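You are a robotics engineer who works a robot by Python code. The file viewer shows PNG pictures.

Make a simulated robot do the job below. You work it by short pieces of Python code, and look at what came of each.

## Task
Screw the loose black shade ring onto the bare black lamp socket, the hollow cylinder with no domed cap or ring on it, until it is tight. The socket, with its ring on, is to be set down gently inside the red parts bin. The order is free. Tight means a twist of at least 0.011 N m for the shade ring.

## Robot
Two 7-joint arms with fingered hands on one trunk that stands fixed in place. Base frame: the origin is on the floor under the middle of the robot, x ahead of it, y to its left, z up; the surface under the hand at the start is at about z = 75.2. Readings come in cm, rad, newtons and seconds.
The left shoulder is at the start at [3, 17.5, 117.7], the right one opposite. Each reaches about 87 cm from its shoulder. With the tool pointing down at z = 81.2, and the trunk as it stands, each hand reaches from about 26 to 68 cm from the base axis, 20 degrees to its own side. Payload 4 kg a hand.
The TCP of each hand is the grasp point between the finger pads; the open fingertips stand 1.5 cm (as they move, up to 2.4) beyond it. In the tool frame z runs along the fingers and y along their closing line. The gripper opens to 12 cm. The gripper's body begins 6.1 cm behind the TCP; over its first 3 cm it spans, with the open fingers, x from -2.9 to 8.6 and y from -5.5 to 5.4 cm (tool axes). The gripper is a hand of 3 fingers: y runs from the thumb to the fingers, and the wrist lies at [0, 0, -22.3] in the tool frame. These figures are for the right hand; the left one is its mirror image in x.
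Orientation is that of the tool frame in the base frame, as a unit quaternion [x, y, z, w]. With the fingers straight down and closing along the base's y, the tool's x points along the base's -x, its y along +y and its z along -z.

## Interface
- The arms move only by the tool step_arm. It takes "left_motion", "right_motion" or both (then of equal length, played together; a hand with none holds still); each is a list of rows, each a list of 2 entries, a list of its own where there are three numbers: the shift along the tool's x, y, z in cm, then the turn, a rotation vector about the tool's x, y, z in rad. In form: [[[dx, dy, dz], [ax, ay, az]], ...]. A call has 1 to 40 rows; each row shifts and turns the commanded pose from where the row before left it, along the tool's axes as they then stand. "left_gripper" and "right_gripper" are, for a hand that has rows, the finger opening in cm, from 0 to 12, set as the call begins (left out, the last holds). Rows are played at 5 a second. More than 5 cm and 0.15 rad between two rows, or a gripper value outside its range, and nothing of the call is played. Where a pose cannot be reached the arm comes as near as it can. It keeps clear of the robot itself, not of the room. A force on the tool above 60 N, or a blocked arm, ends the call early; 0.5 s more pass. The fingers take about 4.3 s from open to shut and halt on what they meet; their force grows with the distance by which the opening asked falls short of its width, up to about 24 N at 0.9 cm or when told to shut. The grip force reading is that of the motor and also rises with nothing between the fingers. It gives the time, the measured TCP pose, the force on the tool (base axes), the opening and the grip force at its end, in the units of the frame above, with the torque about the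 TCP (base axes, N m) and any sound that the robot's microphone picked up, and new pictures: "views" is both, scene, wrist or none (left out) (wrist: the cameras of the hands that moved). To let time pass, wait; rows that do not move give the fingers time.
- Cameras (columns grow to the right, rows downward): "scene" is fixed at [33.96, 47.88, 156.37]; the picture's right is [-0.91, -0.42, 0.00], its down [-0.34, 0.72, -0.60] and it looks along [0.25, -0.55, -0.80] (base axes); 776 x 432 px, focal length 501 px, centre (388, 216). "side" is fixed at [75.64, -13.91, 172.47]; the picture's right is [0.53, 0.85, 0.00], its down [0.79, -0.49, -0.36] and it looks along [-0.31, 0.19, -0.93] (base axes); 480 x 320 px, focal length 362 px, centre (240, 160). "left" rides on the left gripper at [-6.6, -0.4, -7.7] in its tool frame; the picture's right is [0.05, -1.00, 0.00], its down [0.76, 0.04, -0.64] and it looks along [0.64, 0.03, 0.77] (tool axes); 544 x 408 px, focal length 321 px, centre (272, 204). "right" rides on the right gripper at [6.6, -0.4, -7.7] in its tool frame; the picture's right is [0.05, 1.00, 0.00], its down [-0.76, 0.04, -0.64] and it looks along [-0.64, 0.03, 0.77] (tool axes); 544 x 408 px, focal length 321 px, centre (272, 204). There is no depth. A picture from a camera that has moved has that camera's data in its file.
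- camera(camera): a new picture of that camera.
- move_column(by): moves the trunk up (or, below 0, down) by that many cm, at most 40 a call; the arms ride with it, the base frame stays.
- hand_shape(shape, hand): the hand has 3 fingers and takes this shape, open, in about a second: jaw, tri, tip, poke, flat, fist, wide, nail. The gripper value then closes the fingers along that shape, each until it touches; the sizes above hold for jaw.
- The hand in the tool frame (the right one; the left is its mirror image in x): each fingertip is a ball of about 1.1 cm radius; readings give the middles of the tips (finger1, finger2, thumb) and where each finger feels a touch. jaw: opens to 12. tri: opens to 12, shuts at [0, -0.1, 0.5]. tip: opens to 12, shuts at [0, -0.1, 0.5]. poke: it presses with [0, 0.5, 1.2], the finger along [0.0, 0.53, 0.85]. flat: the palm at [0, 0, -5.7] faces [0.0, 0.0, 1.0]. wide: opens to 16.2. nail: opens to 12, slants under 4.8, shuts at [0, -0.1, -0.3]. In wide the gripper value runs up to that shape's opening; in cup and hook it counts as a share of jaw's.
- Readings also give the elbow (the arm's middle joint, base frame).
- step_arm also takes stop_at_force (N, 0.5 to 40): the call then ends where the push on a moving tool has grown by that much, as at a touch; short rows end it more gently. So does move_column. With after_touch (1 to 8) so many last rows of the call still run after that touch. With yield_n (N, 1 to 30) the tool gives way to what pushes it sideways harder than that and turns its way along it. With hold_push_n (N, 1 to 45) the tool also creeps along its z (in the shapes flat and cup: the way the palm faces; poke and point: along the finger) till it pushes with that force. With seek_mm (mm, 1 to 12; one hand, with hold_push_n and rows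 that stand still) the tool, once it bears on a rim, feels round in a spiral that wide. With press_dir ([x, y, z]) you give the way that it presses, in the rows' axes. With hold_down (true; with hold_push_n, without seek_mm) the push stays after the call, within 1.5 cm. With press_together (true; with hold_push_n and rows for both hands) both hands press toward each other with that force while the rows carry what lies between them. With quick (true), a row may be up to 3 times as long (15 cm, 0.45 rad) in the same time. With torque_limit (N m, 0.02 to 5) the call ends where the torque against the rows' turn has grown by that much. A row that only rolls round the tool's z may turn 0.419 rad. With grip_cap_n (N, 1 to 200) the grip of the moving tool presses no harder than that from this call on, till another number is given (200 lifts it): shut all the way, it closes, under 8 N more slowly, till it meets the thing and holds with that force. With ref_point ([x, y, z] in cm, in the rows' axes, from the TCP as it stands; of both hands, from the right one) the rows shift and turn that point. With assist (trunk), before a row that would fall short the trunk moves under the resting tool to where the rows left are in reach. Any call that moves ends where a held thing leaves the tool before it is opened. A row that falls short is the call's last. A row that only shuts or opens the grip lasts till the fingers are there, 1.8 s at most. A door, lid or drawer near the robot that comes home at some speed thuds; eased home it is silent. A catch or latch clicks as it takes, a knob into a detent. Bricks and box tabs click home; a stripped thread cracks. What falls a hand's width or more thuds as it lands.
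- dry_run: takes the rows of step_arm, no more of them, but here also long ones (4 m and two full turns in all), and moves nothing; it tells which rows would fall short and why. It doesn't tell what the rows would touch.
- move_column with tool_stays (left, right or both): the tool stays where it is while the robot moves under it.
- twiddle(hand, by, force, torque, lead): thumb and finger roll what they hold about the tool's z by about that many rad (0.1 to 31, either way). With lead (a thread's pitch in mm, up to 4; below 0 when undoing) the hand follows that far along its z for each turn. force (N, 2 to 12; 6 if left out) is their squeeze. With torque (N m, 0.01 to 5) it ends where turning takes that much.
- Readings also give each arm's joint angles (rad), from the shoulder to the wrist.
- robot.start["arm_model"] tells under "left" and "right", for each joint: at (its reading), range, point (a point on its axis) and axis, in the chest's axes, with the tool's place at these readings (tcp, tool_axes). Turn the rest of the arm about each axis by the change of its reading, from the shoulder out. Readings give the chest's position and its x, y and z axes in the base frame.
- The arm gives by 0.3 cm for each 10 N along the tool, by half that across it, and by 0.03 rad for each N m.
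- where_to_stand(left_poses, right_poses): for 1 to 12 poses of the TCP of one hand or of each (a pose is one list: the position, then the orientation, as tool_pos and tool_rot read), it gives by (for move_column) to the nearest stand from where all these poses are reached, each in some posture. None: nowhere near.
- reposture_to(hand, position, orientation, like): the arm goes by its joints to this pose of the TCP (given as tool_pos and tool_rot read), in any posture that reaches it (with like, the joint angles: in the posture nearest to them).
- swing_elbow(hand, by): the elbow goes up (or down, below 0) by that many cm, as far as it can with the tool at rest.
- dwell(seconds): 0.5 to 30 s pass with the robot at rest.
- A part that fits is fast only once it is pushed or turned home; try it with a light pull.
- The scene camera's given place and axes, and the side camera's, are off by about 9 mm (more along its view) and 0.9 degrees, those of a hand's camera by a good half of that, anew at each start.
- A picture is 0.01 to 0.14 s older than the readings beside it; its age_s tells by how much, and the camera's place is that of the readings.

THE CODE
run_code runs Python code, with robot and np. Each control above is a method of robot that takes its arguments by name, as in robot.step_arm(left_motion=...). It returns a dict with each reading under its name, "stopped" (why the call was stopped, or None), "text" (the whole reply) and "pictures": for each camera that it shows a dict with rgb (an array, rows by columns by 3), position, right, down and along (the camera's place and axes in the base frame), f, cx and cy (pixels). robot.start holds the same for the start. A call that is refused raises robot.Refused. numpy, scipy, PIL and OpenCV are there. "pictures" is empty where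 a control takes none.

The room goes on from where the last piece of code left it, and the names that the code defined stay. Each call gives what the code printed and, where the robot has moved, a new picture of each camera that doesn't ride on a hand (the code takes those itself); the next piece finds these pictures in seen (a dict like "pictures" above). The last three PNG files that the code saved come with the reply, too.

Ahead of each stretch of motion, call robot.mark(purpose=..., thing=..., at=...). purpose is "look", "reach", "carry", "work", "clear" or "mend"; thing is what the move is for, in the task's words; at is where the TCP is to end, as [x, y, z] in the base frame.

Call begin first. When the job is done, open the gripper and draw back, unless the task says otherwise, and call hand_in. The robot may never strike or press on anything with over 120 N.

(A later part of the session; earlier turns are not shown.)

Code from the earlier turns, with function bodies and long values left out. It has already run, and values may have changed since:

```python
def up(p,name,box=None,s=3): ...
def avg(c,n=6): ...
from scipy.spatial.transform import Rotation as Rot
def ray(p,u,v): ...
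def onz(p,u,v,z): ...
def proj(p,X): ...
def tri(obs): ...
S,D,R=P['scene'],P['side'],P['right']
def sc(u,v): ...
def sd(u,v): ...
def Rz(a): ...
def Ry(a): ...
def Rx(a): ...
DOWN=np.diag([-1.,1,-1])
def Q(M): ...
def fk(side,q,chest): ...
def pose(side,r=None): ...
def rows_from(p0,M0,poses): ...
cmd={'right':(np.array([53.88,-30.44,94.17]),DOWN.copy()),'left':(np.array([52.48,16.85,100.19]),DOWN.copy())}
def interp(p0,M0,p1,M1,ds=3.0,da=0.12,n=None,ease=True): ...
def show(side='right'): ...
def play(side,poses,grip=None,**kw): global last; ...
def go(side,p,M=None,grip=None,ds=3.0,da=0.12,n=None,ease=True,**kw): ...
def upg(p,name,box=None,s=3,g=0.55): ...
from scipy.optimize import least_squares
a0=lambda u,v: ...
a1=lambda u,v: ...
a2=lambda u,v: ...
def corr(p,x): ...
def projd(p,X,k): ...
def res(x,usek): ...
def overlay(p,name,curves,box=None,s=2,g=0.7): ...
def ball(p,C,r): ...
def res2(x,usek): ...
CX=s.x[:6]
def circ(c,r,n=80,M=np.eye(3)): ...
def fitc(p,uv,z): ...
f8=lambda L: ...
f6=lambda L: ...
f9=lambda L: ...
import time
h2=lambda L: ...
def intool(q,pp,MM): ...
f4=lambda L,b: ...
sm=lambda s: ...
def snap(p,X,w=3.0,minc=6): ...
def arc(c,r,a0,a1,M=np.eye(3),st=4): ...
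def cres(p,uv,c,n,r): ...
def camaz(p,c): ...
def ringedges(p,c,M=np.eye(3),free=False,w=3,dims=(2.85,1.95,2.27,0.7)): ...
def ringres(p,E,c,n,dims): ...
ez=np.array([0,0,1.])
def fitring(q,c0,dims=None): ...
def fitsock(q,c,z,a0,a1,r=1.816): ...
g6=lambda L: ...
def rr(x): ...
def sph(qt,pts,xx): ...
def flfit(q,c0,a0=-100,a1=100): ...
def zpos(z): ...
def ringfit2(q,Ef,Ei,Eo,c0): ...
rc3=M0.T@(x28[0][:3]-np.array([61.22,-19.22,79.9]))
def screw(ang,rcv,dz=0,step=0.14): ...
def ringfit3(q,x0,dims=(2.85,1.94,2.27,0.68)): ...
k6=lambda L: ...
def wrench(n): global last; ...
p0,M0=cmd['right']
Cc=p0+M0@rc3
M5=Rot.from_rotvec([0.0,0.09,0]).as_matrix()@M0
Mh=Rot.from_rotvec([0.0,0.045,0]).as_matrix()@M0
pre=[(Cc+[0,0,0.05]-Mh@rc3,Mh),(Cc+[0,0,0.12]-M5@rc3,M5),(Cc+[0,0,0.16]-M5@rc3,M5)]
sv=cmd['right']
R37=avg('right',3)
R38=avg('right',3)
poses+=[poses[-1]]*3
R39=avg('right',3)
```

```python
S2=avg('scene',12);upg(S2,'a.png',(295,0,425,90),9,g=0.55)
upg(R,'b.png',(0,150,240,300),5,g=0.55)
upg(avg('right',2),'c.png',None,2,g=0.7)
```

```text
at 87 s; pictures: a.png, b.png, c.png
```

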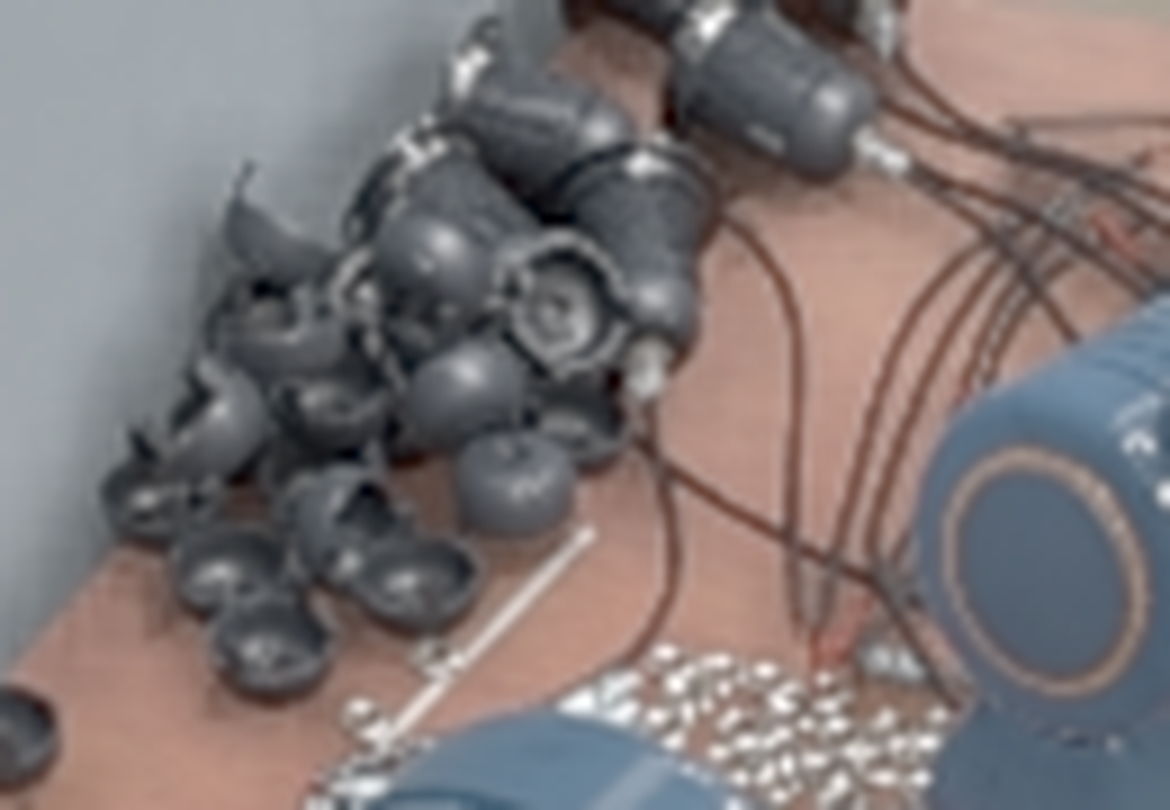

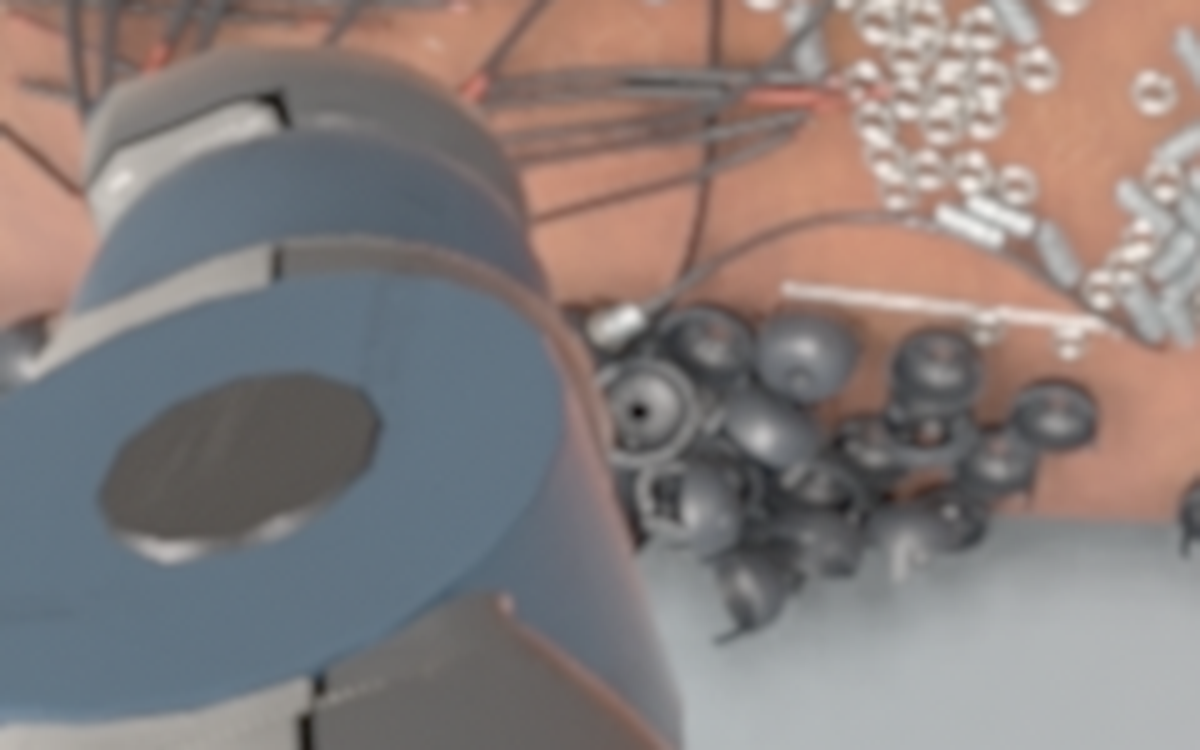

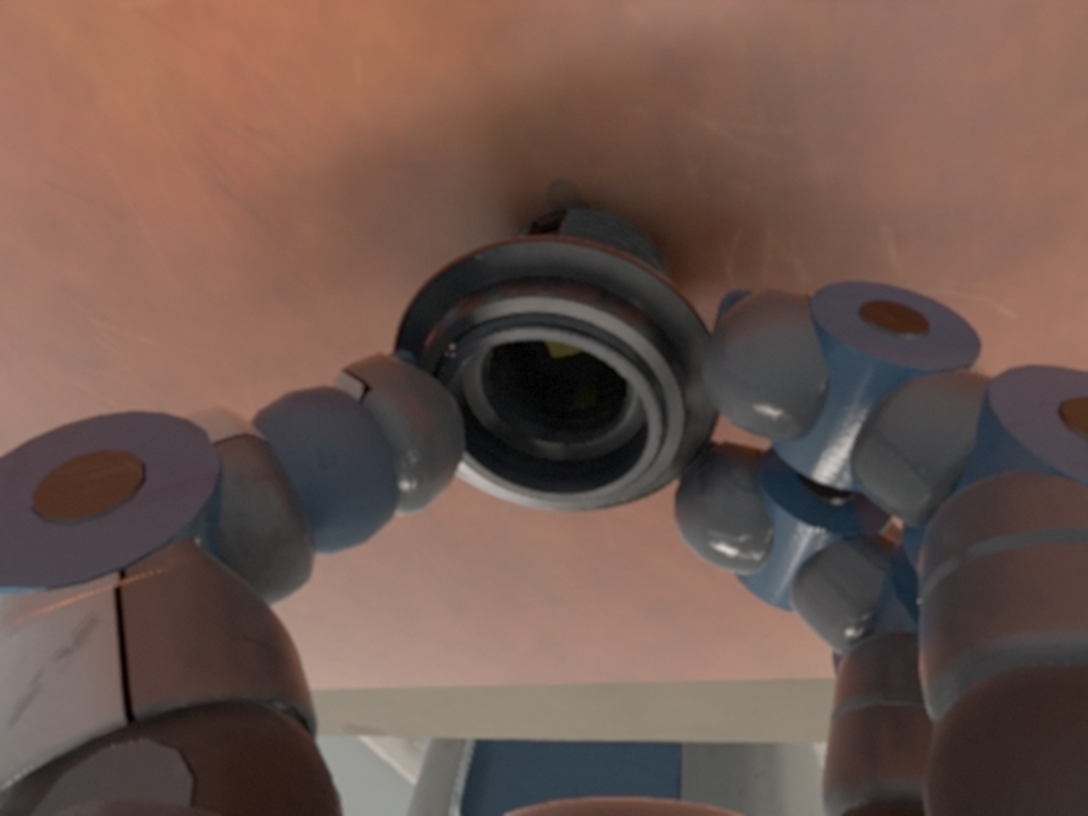

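```python
pts=np.array([onz(S2,295+u_/9,v_/9,77.8) for u_,v_ in [(640,185),(715,50),(480,80),(410,180)]]);print(pts)
for nm in ['R','R1','R2','R3','R4','R7','R8','R9','R10','R14','R30','R32','R36','R37','R38']:
    q=corr(globals()[nm],CX);print(nm,np.round(proj(q,pts)).tolist())
print(proj(D,pts))
S2=avg('scene',30)
def stretch(p,name,box,s,lo=0,hi=110,g=0.7):
    q=dict(p);q['rgb']=255*np.clip((np.asarray(p['rgb'])-lo)/(hi-lo),0,1)**g;up(q,name,box,s)
stretch(S2,'a.png',(328,0,402,48),16)
```

```text
[[ 93.366 -65.345  77.8  ]
 [ 94.614 -73.239  77.8  ]
 [100.62  -68.514  77.8  ]
 [ 99.958 -62.583  77.8  ]]
R [[79.0, 235.0], [39.0, 238.0], [75.0, 259.0], [104.0, 259.0]]
R1 [[24.0, 324.0], [-27.0, 326.0], [24.0, 346.0], [60.0, 346.0]]
R2 [[-192.0, 311.0], [-259.0, 312.0], [-157.0, 335.0], [-109.0, 335.0]]
R3 [[272.0, 492.0], [252.0, 500.0], [302.0, 499.0], [322.0, 493.0]]
R4 [[271.0, 504.0], [251.0, 511.0], [302.0, 510.0], [322.0, 504.0]]
R7 [[270.0, 489.0], [250.0, 497.0], [300.0, 497.0], [320.0, 491.0]]
R8 [[270.0, 489.0], [250.0, 498.0], [300.0, 497.0], [320.0, 492.0]]
R9 [[324.0, 498.0], [298.0, 506.0], [350.0, 506.0], [375.0, 500.0]]
R10 [[273.0, 485.0], [253.0, 494.0], [303.0, 493.0], [323.0, 487.0]]
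R14 [[277.0, 499.0], [256.0, 506.0], [307.0, 508.0], [329.0, 503.0]]
R30 [[-125.0, 329.0], [-173.0, 321.0], [-104.0, 350.0], [-68.0, 358.0]]
R32 [[-112.0, 316.0], [-158.0, 308.0], [-93.0, 338.0], [-58.0, 345.0]]
R36 [[-103.0, 305.0], [-148.0, 297.0], [-81.0, 324.0], [-47.0, 331.0]]
R37 [[465.0, 511.0], [445.0, 518.0], [507.0, 528.0], [531.0, 524.0]]
R38 [[-2256.0, 505.0], [-2482.0, 403.0], [-1355.0, 488.0], [-1204.0, 536.0]]
[[ 70.033 527.202]
 [ 34.686 562.057]
 [ 69.185 579.87 ]
 [ 96.146 554.38 ]]
at 87 s; pictures: a.png
```

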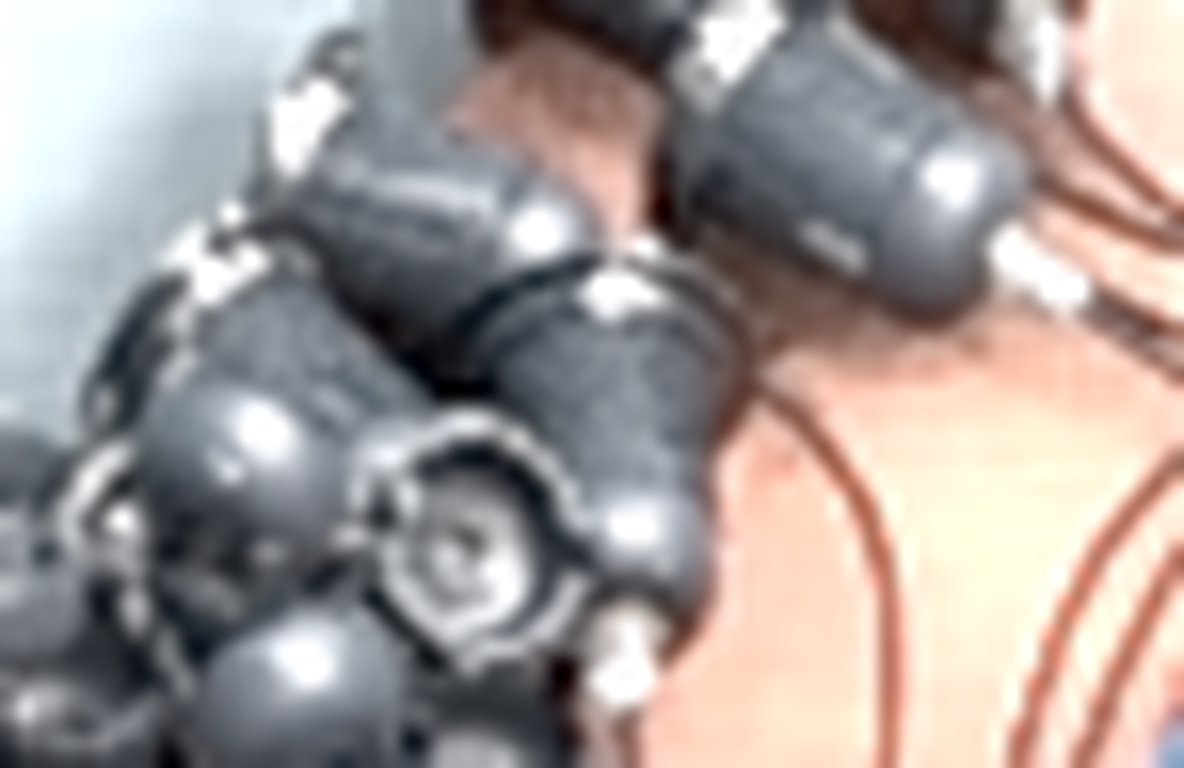

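```python
def arcpath(side,rcv,C1,M1,ztop,N,up_end=0.3,mv=(0.15,0.85),down_start=0.6,yaw=None):
    p0,M0=cmd[side];C0=p0+M0@rcv;C1=np.asarray(C1,float);out=[]
    Mb=M0 if yaw is None else Rz(yaw)@M0
    rv=Rot.from_matrix(Mb.T@M1).as_rotvec()
    for i in range(1,N+1):
        s=i/N;C=C0.copy();C[2]+=(ztop-C0[2])*sm(s/up_end)+(C1[2]-ztop)*sm((s-down_start)/(1-down_start))
        C[:2]+=(C1-C0)[:2]*sm((s-mv[0])/(mv[1]-mv[0]))
        t=np.clip((s-mv[0])/(1-mv[0]),0,1);t=0.6*t+0.4*sm(t)
        M=M0@Rot.from_rotvec(rv*t).as_matrix()
        if yaw is not None: M=Rz(yaw*t)@M
        out.append((C-M@rcv,M))
    return out
RP=np.array([54.0,-5.0])
M6=Rz(2.0)@cmd['right'][1]
poses=arcpath('right',rc3,np.r_[RP,75.75],M6,80.8,22,up_end=0.25,mv=(0.18,0.85),down_start=0.55,yaw=2.0)
print(robot.dry_run(right_motion=rows_from(*cmd['right'],poses))['text'])
robot.mark(purpose="mend",thing="black shade ring",at=list(poses[-1][0]-[0,0,0.5]))
play('right',poses)
p0,M0=cmd['right']
play('right',[(p0-[0,0,0.1*i],M0) for i in range(1,8)],stop_at_force=2)
R40=avg('right',1);upg(R40,'a.png',(130,50,450,310),4)
```

```text
every row is in reach
right fingertips at the last pose, as now bent (base frame): [[57.5, -3.6, 76.6], [57.6, -6.5, 76.7], [52.0, -4.9, 77.9]]
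t: 91.4
right_tool_pos: [54.65, -5.01, 76.74]
right_tool_rot: [0.717, 0.691, -0.071, -0.06]
right_wrist_force: [-1.0, 0.2, 0.9]
right_ft_torque: [-0.02, -0.02, -0.04]
right_grip_width: 3.54
right_grasp_force: 5.0
right_shape: nail
right_fingertips: [[1.54, 2.7, -0.36], [-1.37, 2.8, -0.34], [0.05, -2.83, -0.56]]
right_touch: [[1.13, 2.12, 0.4], [-1.05, 2.14, 0.49], [-0.25, -2.71, 0.91]]
right_joint angles: [-0.257, 1.101, -0.093, 1.18, -0.25, 1.138, 0.408]
right_elbow: [33.55, -14.45, 113.53]
right joints allow a turn about the tool's z of: [3.142, -3.84]
trunk travel left (down, up): [-5.9, 48.1]
chest position: [0.01, 0.02, 99.78]
t: 93.1
right_tool_pos: [54.75, -5.08, 76.45]
right_tool_rot: [0.715, 0.694, -0.067, -0.058]
right_wrist_force: [-0.7, 0.0, 1.2]
right_ft_torque: [0.0, -0.08, -0.01]
right_grip_width: 3.53
right_grasp_force: 4.9
right_shape: nail
right_fingertips: [[1.54, 2.7, -0.36], [-1.37, 2.8, -0.34], [0.01, -3.02, -0.48]]
right_touch: [[1.51, 3.98, 0.48], [-1.1, 2.17, 0.43], [-0.33, -2.69, 0.88]]
right_joint angles: [-0.253, 1.105, -0.093, 1.182, -0.253, 1.124, 0.403]
right_elbow: [33.16, -14.56, 113.15]
right joints allow a turn about the tool's z of: [3.142, -3.84]
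trunk travel left (down, up): [-5.9, 48.1]
chest position: [0.0, 0.02, 99.78]
stopped in row 6 (right hand): the force on the tool changed by as much as was asked; the commanded pose now lies on the row's line, as far along as the tool got
at 93 s; pictures: scene, side, a.png
```

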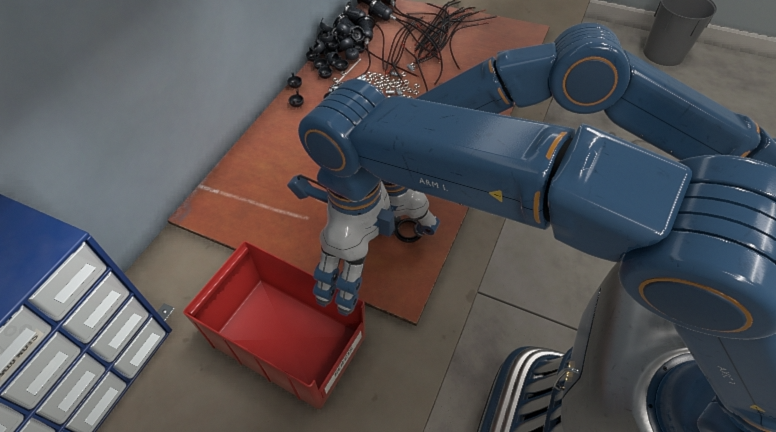

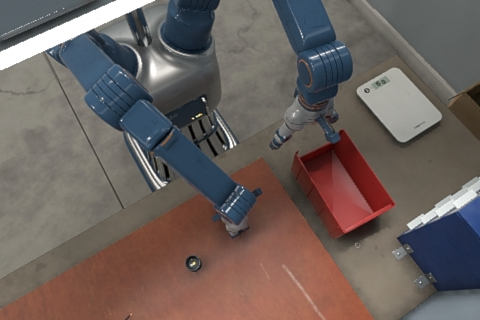

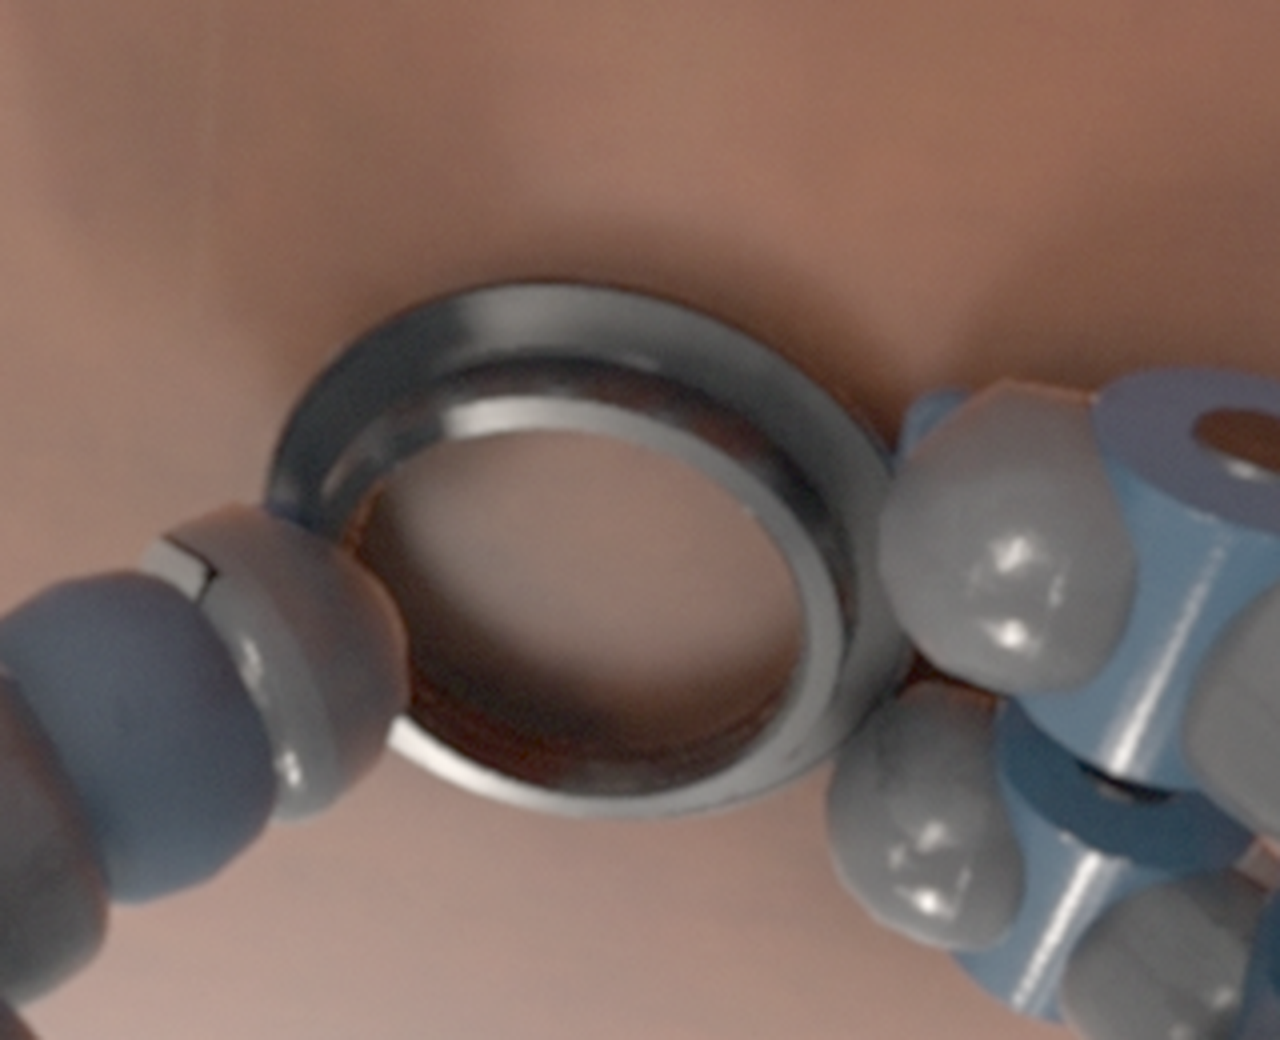

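```python
p0,M0=cmd['right'];p0=p0.copy();p0[2]=76.4;cmd['right']=(p0,M0)
robot.mark(purpose="clear",thing="black shade ring",at=list(p0+[0,0,3]))
play('right',[(p0+[0,0,0.08],M0),(p0+[0.1,0,0.15],M0),(p0+[0.2,0,0.2],M0),(p0+[0.3,0,0.25],M0)],grip=4.7)
robot.mark(purpose="reach",thing="black lamp socket",at=[61.6,-19.2,78.7])
poses=arcpath('right',np.zeros(3),[61.6,-19.2,83.0],DOWN,83.2,16,up_end=0.5,mv=(0.15,1.0),down_start=0.7)
play('right',poses)
last=robot.hand_shape(shape='tip',hand='right')
time.sleep(0.3)
R41=avg('right',3);upg(R41,'a.png',None,2)
```

```text
t: 94.9
right_tool_pos: [55.07, -5.02, 76.67]
right_tool_rot: [0.715, 0.694, -0.067, -0.058]
right_wrist_force: [-0.5, 0.6, 0.4]
right_ft_torque: [0.0, 0.01, -0.03]
right_grip_width: 4.74
right_grasp_force: 0.1
right_shape: nail
right_fingertips: [[1.54, 3.52, -0.31], [-1.45, 3.39, -0.39], [-0.05, -3.52, -0.5]]
right_joint angles: [-0.253, 1.108, -0.093, 1.166, -0.251, 1.138, 0.4]
right_elbow: [33.41, -14.37, 113.29]
right joints allow a turn about the tool's z of: [3.142, -3.84]
trunk travel left (down, up): [-5.9, 48.1]
chest position: [0.01, 0.02, 99.78]
t: 98.5
right_tool_pos: [61.88, -19.05, 83.15]
right_tool_rot: [-0.001, 1.0, 0.0, 0.002]
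right_wrist_force: [0.0, 0.5, 0.2]
right_ft_torque: [-0.04, -0.03, 0.0]
right_grip_width: 4.71
right_grasp_force: 0.1
right_shape: nail
right_fingertips: [[1.52, 3.42, -0.34], [-1.45, 3.39, -0.39], [-0.05, -3.52, -0.5]]
right_joint angles: [0.089, 0.977, 0.202, 1.047, -0.564, 1.194, -1.318]
right_elbow: [32.55, -24.77, 113.84]
right joints allow a turn about the tool's z of: [4.887, -1.745]
trunk travel left (down, up): [-5.9, 48.1]
chest position: [0.01, 0.03, 99.78]
at 99 s; pictures: scene, side, a.png
```

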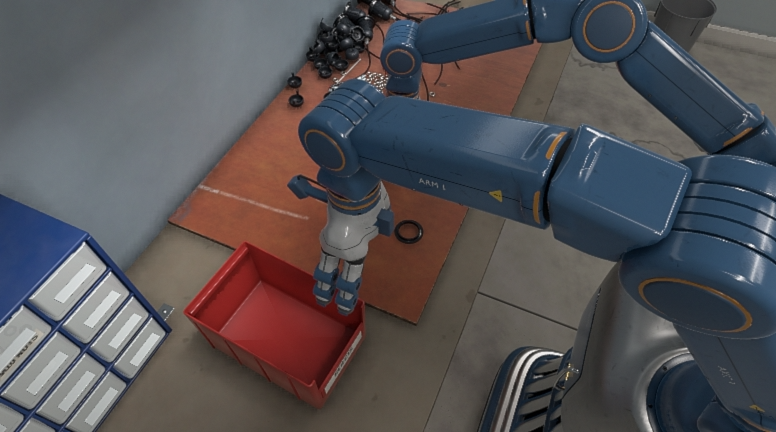

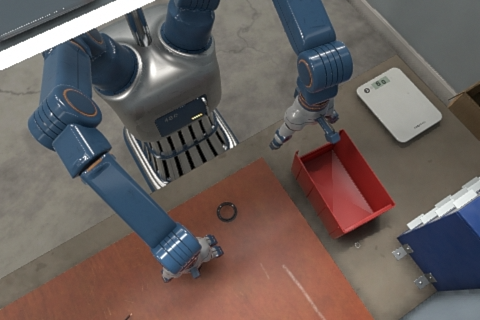

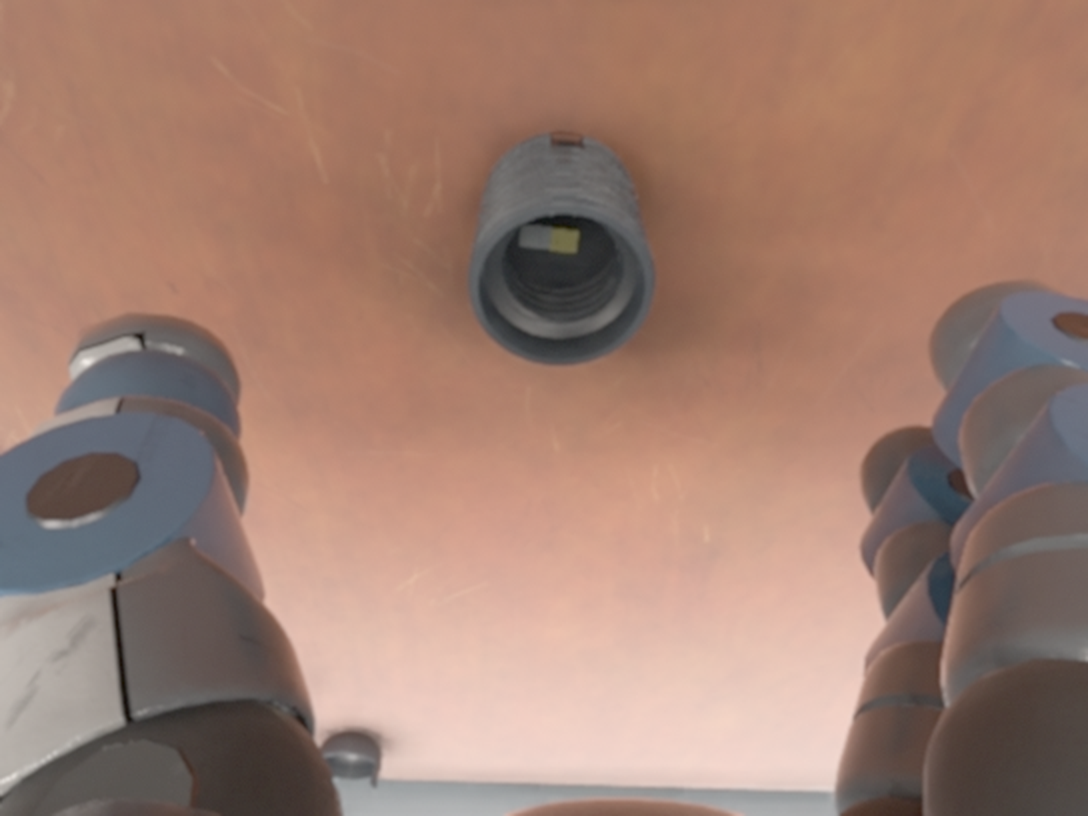

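```python
R41=avg('right',3);q=corr(R41,CX);pp,MM=pose('right')
cs,e=fitc(q,h2([(469,283),(480,320),(515,353),(562,366),(610,354),(645,318),(655,280)]),79.2);print(cs,e,pp)
cb,e=fitc(q,h2([(495,168),(520,142),(567,130),(605,144),(630,172)]),75.15);print(cb)
print('ring by side cam',onz(D,227,212,75.5)-onz(D,170+462/12,240+620/12,75.5)+[69.42,-19.4,0],'scene',onz(S,409.5,232,75.5)-onz(S,350+254/12,135+286/12,75.5)+[69.42,-19.4,0])
off=(cs[:2]+cb[:2])/2-pp[:2]
pg=cmd['right'][0].copy();pg[:2]+=off+[0,-0.1];pg[2]=78.65;print(pg)
go('right',pg,DOWN,n=8,grip=5.0)
play('right',[(pg,DOWN)]*4,grip=2.3,grip_cap_n=10)
R42=avg('right',1);upg(R42,'a.png',(130,50,450,310),4)
```

```text
[ 61.643 -19.128   1.878] 0.0267965414290936 [ 61.87 -19.01  83.17]
[ 61.644 -19.127   1.901]
ring by side cam [54.493 -4.861  0.   ] scene [53.823 -4.782  0.   ]
[ 61.373 -19.418  78.65 ]
t: 101.6
right_tool_pos: [61.56, -19.33, 78.88]
right_tool_rot: [0.0, 1.0, 0.001, 0.0]
right_wrist_force: [0.6, -0.1, -0.3]
right_ft_torque: [0.01, -0.01, 0.0]
right_grip_width: 5.05
right_grasp_force: 0.1
right_shape: tip
right_fingertips: [[1.53, 3.69, 0.44], [-1.55, 3.52, 0.44], [0.06, -3.68, 0.29]]
right_joint angles: [0.115, 1.025, 0.187, 1.087, -0.578, 1.105, -1.306]
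right_elbow: [32.84, -24.81, 111.76]
right joints allow a turn about the tool's z of: [4.887, -1.92]
trunk travel left (down, up): [-5.9, 48.1]
chest position: [0.01, 0.02, 99.78]
t: 103.4
right_tool_pos: [61.57, -19.33, 78.88]
right_tool_rot: [0.0, 1.0, 0.001, 0.0]
right_wrist_force: [0.2, -0.2, 0.2]
right_mean force: [-0.02, 0.21, -0.01]
right_ft_torque: [-0.03, -0.01, 0.02]
right_grip_width: 3.0
right_grasp_force: 7.3
right_shape: tip
right_fingertips: [[1.53, 2.47, 0.5], [-1.53, 2.57, 0.6], [-0.02, -2.51, 0.26]]
right_touch: [[0.99, 1.75, 0.47], [-1.09, 1.78, 0.51], [-0.06, -1.78, 0.3]]
right_joint angles: [0.113, 1.025, 0.187, 1.087, -0.578, 1.105, -1.306]
right_elbow: [32.84, -24.81, 111.76]
right joints allow a turn about the tool's z of: [4.887, -1.92]
trunk travel left (down, up): [-5.9, 48.1]
chest position: [0.01, 0.02, 99.78]
at 103 s; pictures: scene, side, a.png
```

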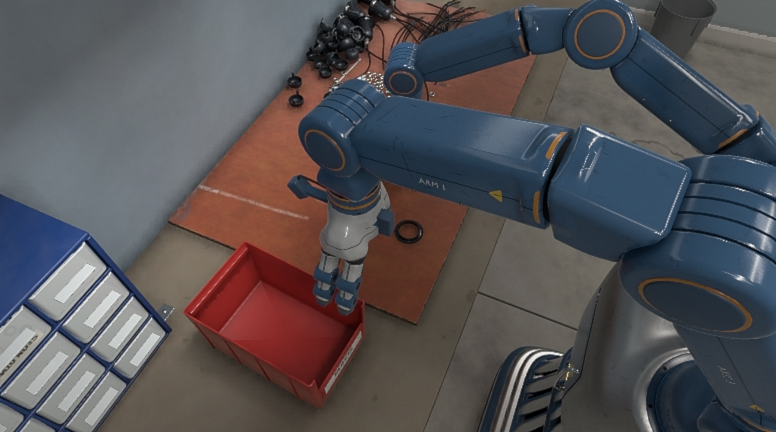

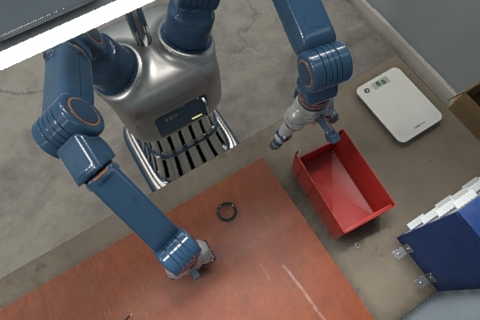

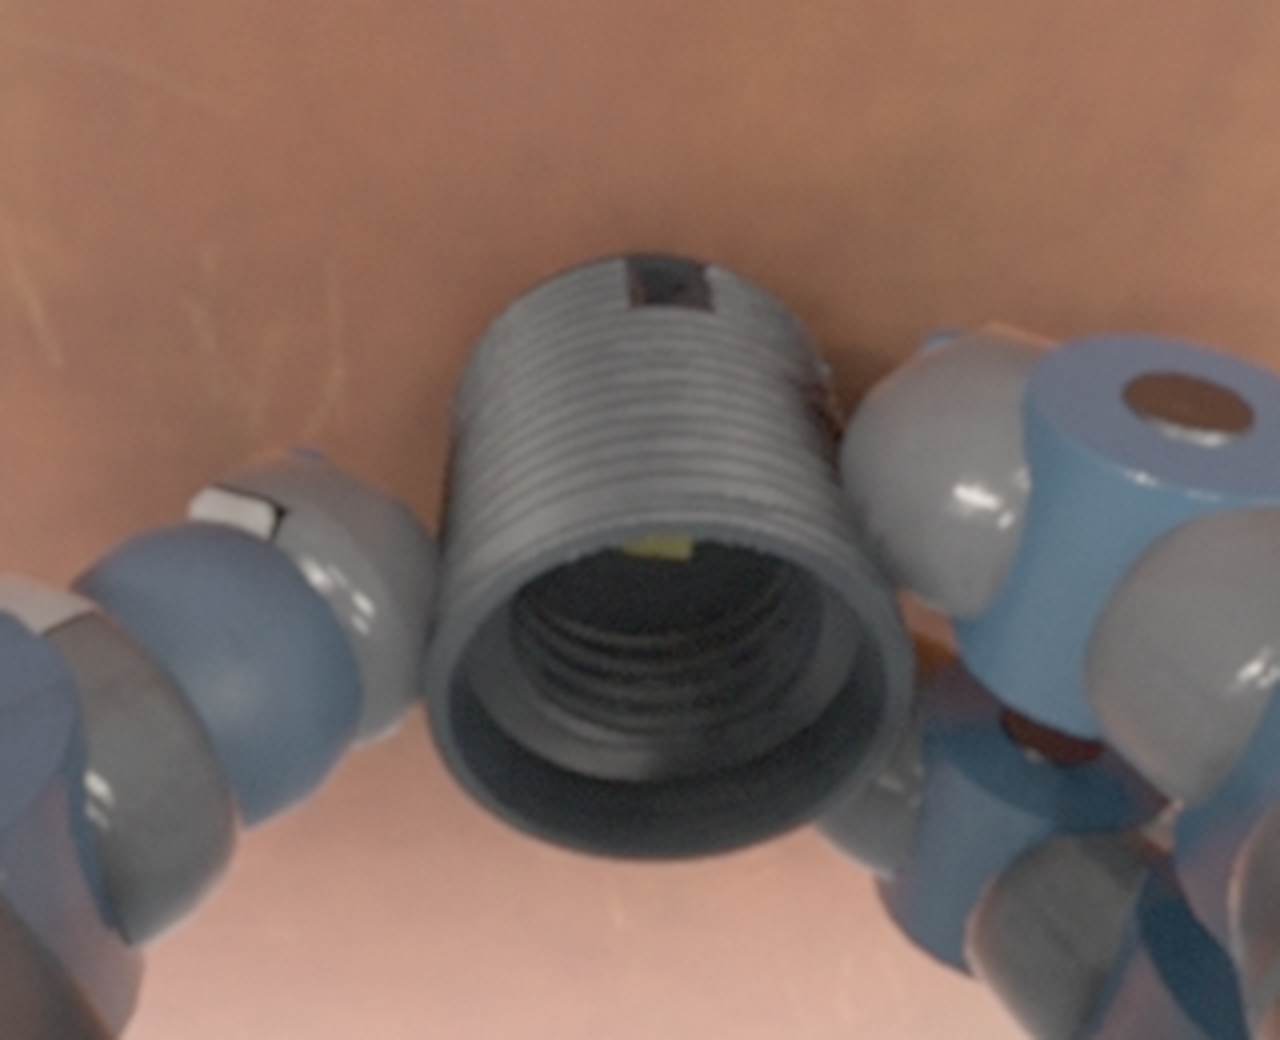

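```python
M7=Rz(1.3)@DOWN
sb=np.array([0,0.15,3.7])
C1=np.array([54.2,-4.9,75.15+1.25])-[0.2,0.1,0.2]
poses=arcpath('right',sb,C1,M7,C1[2]+0.5,16,up_end=0.35,mv=(0.1,1.0),down_start=0.6,yaw=1.3)
robot.mark(purpose="carry",thing="black lamp socket",at=list(poses[-1][0]))
play('right',poses,grip=2.0)
R43=avg('right',6);upg(R43,'a.png',(180,60,390,280),5)
```

```text
t: 107.1
right_tool_pos: [54.35, -4.99, 79.88]
right_tool_rot: [-0.604, 0.797, 0.0, -0.001]
right_wrist_force: [-0.6, 0.8, -0.7]
right_ft_torque: [-0.03, -0.02, 0.02]
right_grip_width: 3.06
right_grasp_force: 6.6
right_shape: tip
right_fingertips: [[1.46, 2.51, 0.36], [-1.45, 2.56, 0.37], [-0.06, -2.74, 0.33]]
right_touch: [[0.99, 1.81, 0.38], [-1.1, 1.78, 0.38], [-0.01, -1.64, 0.35]]
right_joint angles: [0.014, 0.963, 0.412, 1.44, -0.803, 1.051, -2.115]
right_elbow: [32.05, -22.09, 115.44]
right joints allow a turn about the tool's z of: [6.283, -1.047]
trunk travel left (down, up): [-5.9, 48.1]
chest position: [0.0, 0.02, 99.78]
at 107 s; pictures: scene, side, a.png
```

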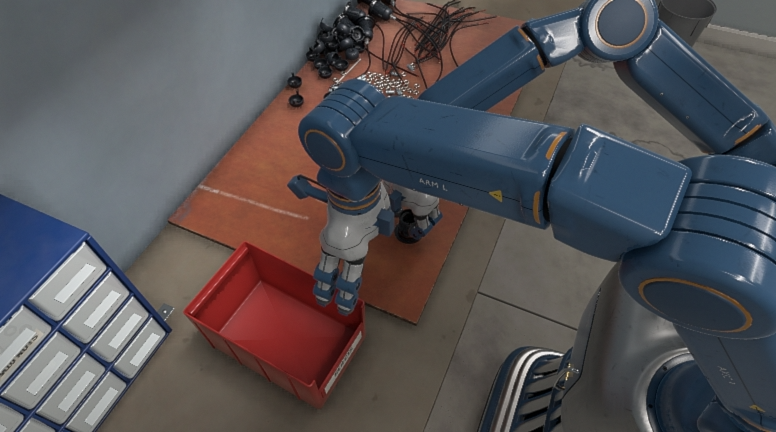

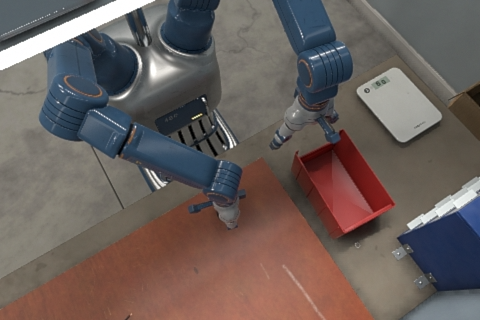

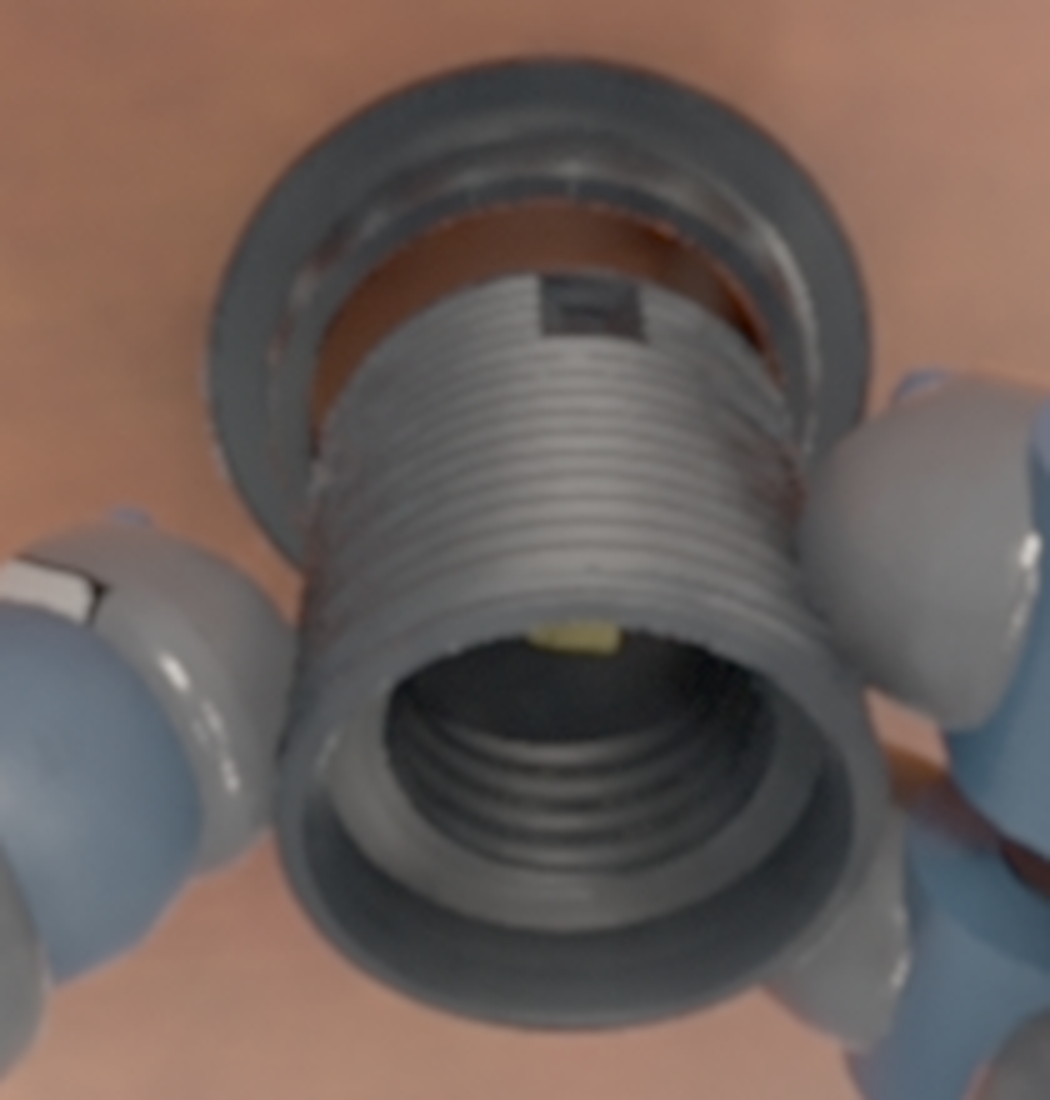

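```python
def sockfit(q,c0,n0=ez,r=1.87,L=4.07,bot=(-65,65),top=(105,255)):
    """c0: centre of the end far from the hand; n0: axis toward the hand"""
    B=Rot.align_vectors([n0],[ez])[0].as_matrix() if abs(n0[2]-1)>1e-6 else np.eye(3)
    x=np.r_[c0,0,0]
    for it in range(4):
        M=B@Rot.from_rotvec([x[3],x[4],0]).as_matrix();c=x[:3];n=M[:,2];d=M.T@(q['position']-c);A=np.degrees(np.arctan2(d[1],d[0]));w=5 if it==0 else 2.5
        E=[snap(q,arc(c,r,A+bot[0],A+bot[1],M,3),w),snap(q,arc(c+L*n,r,A+top[0],A+top[1],M,3),w)]
        def rr(x):
            n=B@Rot.from_rotvec([x[3],x[4],0]).apply(ez);c=x[:3]
            return np.r_[cres(q,E[0],c,n,r),cres(q,E[1],c+L*n,n,r)]
        s=least_squares(rr,x,loss='cauchy',f_scale=0.015);x=s.x
    return x,round(np.median(np.abs(s.fun)),4),[len(e) for e in E]
pp,MM=pose('right');q=corr(R43,CX)
print('on mat R41',sockfit(corr(R41,CX),[61.64,-19.13,75.15]))
print('on mat R42',sockfit(corr(R42,CX),[61.6,-19.13,75.15]))
xs=sockfit(q,pp+MM@sb);xr=flfit(q,[54.25,-5.2,75.15]);print(xs,xr)
print(fitc(q,[(180+u_/5,60+v_/5) for u_,v_ in [(312,400),(330,320),(400,243),(480,207),(550,198),(640,215),(720,270),(770,350)]],xr[0][2]+0.68))
overlay(q,'o.png',[(circ(xr[0],2.85),'yellow'),(circ(xs[0][:3],1.87),'cyan'),(circ(xs[0][:3]+4.07*Rot.from_rotvec([*xs[0][3:],0]).apply(ez),1.87),'cyan')],box=(180,60,390,280),s=5,g=0.55)
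```

```text
on mat R41 (array([ 61.607, -19.173,  75.316,  -0.003,  -0.03 ]), np.float64(0.0049), [40, 51])
on mat R42 (array([ 61.556, -19.177,  75.265,  -0.031,  -0.012]), np.float64(0.0039), [23, 39])
(array([54.014, -4.848, 76.667,  0.187,  0.051]), np.float64(0.0133), [26, 42]) (array([54.188, -5.047, 75.111]), np.float64(0.005415839926032594), 101)
(array([54.16 , -5.155,  1.913]), np.float64(0.016668768731064487))
at 107 s; pictures: o.png
```

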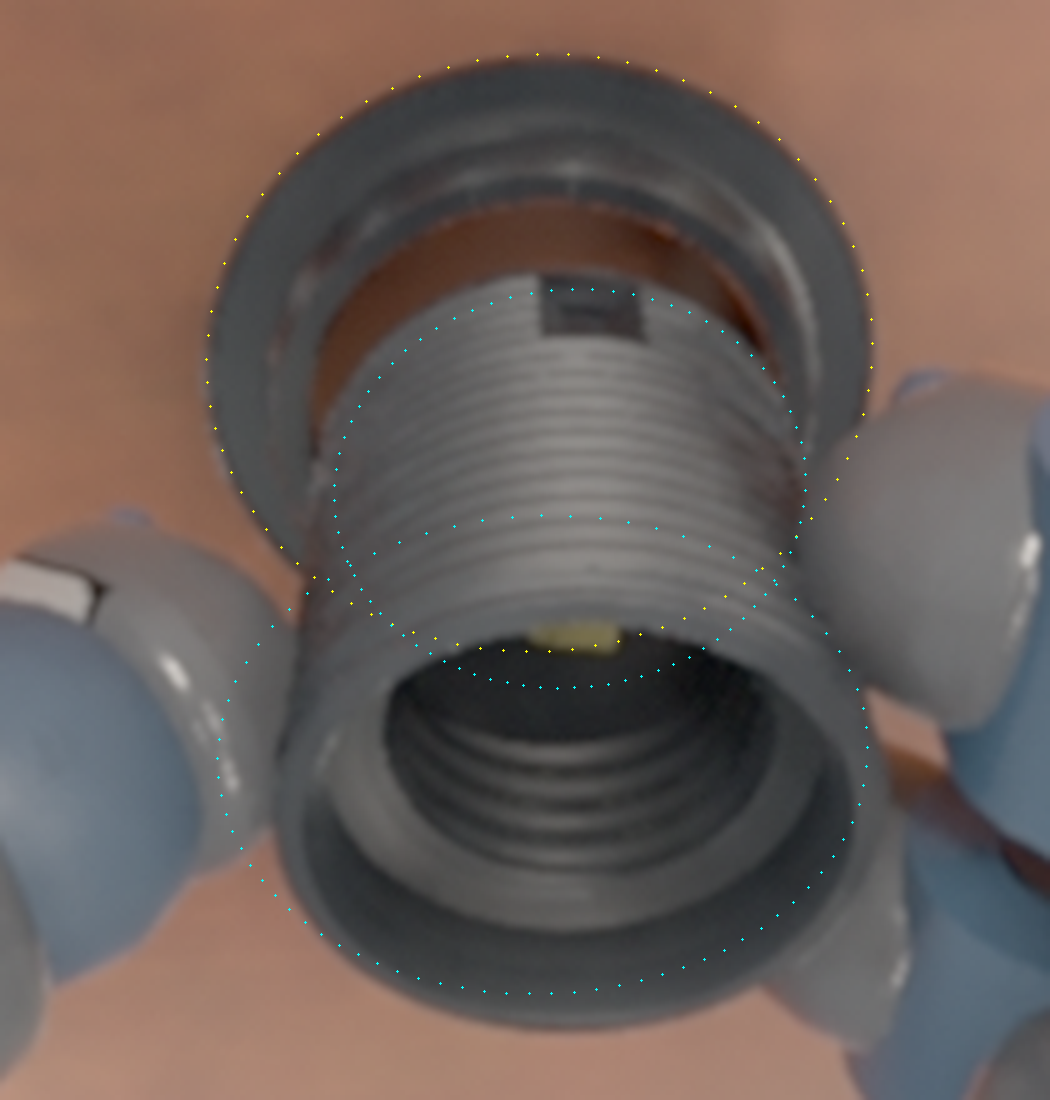

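```python
def cB(p): return np.array([p['right'],p['down'],p['along']]).T
def xfer(pa,pb,X): return pb['position']+cB(pb)@(cB(pa).T@(X-pa['position']))
q42=corr(R42,CX)
x42=sockfit(q42,[61.56,-19.17,75.2],r=1.89,L=4.1)[0];print(x42,sockfit(corr(R41,CX),[61.64,-19.13,75.15],r=1.89,L=4.1))
xs=sockfit(q,xfer(q42,q,x42[:3]),n0=cB(q)@cB(q42).T@Rot.from_rotvec([*x42[3:],0]).apply(ez),r=1.89,L=4.1);print(xs,xr)
print(MM.T@(xs[0][:3]-pp))
```

```text
[ 61.623 -19.172  75.171  -0.032  -0.016] (array([ 61.677, -19.166,  75.152,  -0.003,  -0.026]), np.float64(0.0049), [40, 51])
(array([54.056, -4.75 , 76.279,  0.031,  0.056]), np.float64(0.0052), [25, 41]) (array([54.188, -5.047, 75.111]), np.float64(0.005415839926032594), 101)
[-0.158  0.343  3.601]
at 107 s; pictures: none, as the robot has not moved
```

```python
sb=MM.T@(xs[0][:3]-pp)
p0,M0=cmd['right'];Cc=p0+M0@sb+[0.13,-0.30,-0.3];M8=Rot.from_rotvec([-0.015,-0.03,0]).as_matrix()@M0
go('right',Cc-M8@sb,M8,n=3)
time.sleep(0.3)
R44=avg('right',6);upg(R44,'a.png',(180,60,390,280),5);q44=corr(R44,CX)
print(xfer(q,q44,xs[0][:3]),flfit(q44,xr[0]))
```

```text
t: 108.2
right_tool_pos: [54.4, -5.22, 79.8]
right_tool_rot: [-0.604, 0.797, -0.013, 0.007]
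right_wrist_force: [-0.5, -0.5, -0.1]
right_ft_torque: [-0.04, -0.04, 0.02]
right_grip_width: 3.08
right_grasp_force: 6.4
right_shape: tip
right_fingertips: [[1.46, 2.51, 0.36], [-1.47, 2.66, 0.38], [-0.03, -2.65, 0.28]]
right_touch: [[0.98, 1.81, 0.37], [-1.11, 1.83, 0.43], [0.06, -1.7, 0.36]]
right_joint angles: [0.009, 0.948, 0.396, 1.475, -0.831, 1.014, -2.086]
right_elbow: [31.99, -22.39, 115.68]
right joints allow a turn about the tool's z of: [6.283, -1.047]
trunk travel left (down, up): [-5.9, 48.1]
chest position: [0.01, 0.02, 99.78]
[54.099 -5.231 76.034] (array([54.169, -5.254, 75.118]), np.float64(0.007304292941084198), 93)
at 108 s; pictures: scene, side, a.png
```

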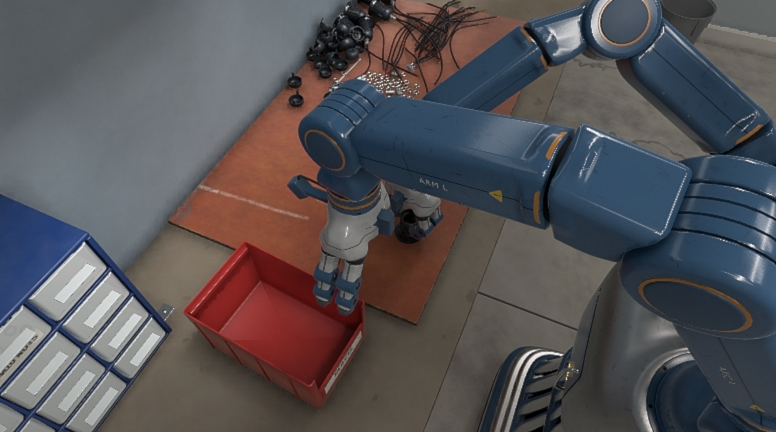

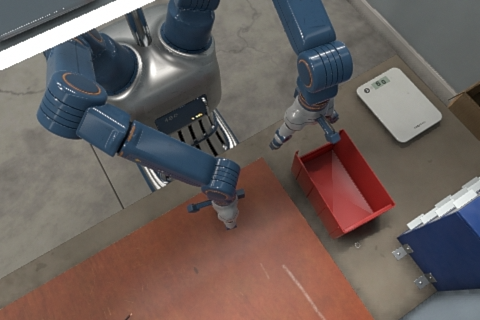

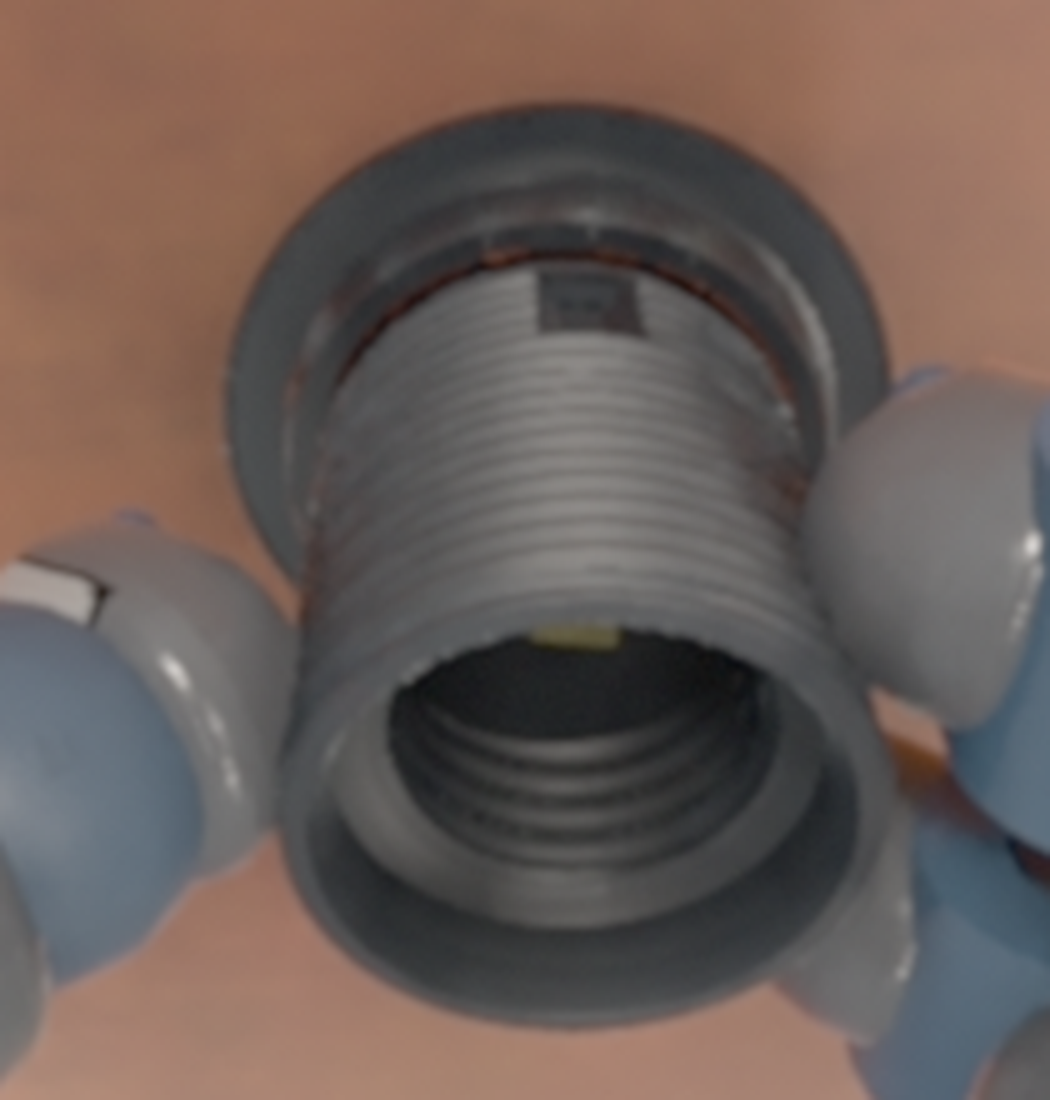

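```python
p0,M0=cmd['right'];p0=p0+[0.02,0.01,0];Z44=p0[2]
robot.mark(purpose="work",thing="black lamp socket",at=list(p0-[0,0,0.45]))
play('right',[(p0-[0,0,z],M0) for z in [0.1,0.2,0.3,0.38,0.45,0.45,0.45,0.45]])
R45=avg('right',2);upg(R45,'a.png',(180,60,390,280),5)
```

```text
t: 109.8
right_tool_pos: [54.24, -5.28, 79.46]
right_tool_rot: [-0.604, 0.797, -0.013, 0.007]
right_wrist_force: [0.8, 0.9, 3.0]
right_mean force: [0.33, 0.89, 3.39]
right_ft_torque: [-0.01, 0.04, 0.04]
right_grip_width: 3.05
right_grasp_force: 10.7
right_shape: tip
right_fingertips: [[1.46, 2.51, 0.36], [-1.48, 2.49, 0.52], [-0.03, -2.65, 0.28]]
right_touch: [[1.02, 1.73, 0.45], [-1.07, 1.85, 0.39], [0.09, -1.63, 0.35]]
right_joint angles: [0.01, 0.955, 0.393, 1.475, -0.833, 1.007, -2.086]
right_elbow: [31.72, -22.08, 115.4]
right joints allow a turn about the tool's z of: [6.283, -1.047]
trunk travel left (down, up): [-5.9, 48.1]
chest position: [-0.01, 0.02, 99.78]
at 110 s; pictures: scene, side, a.png
```

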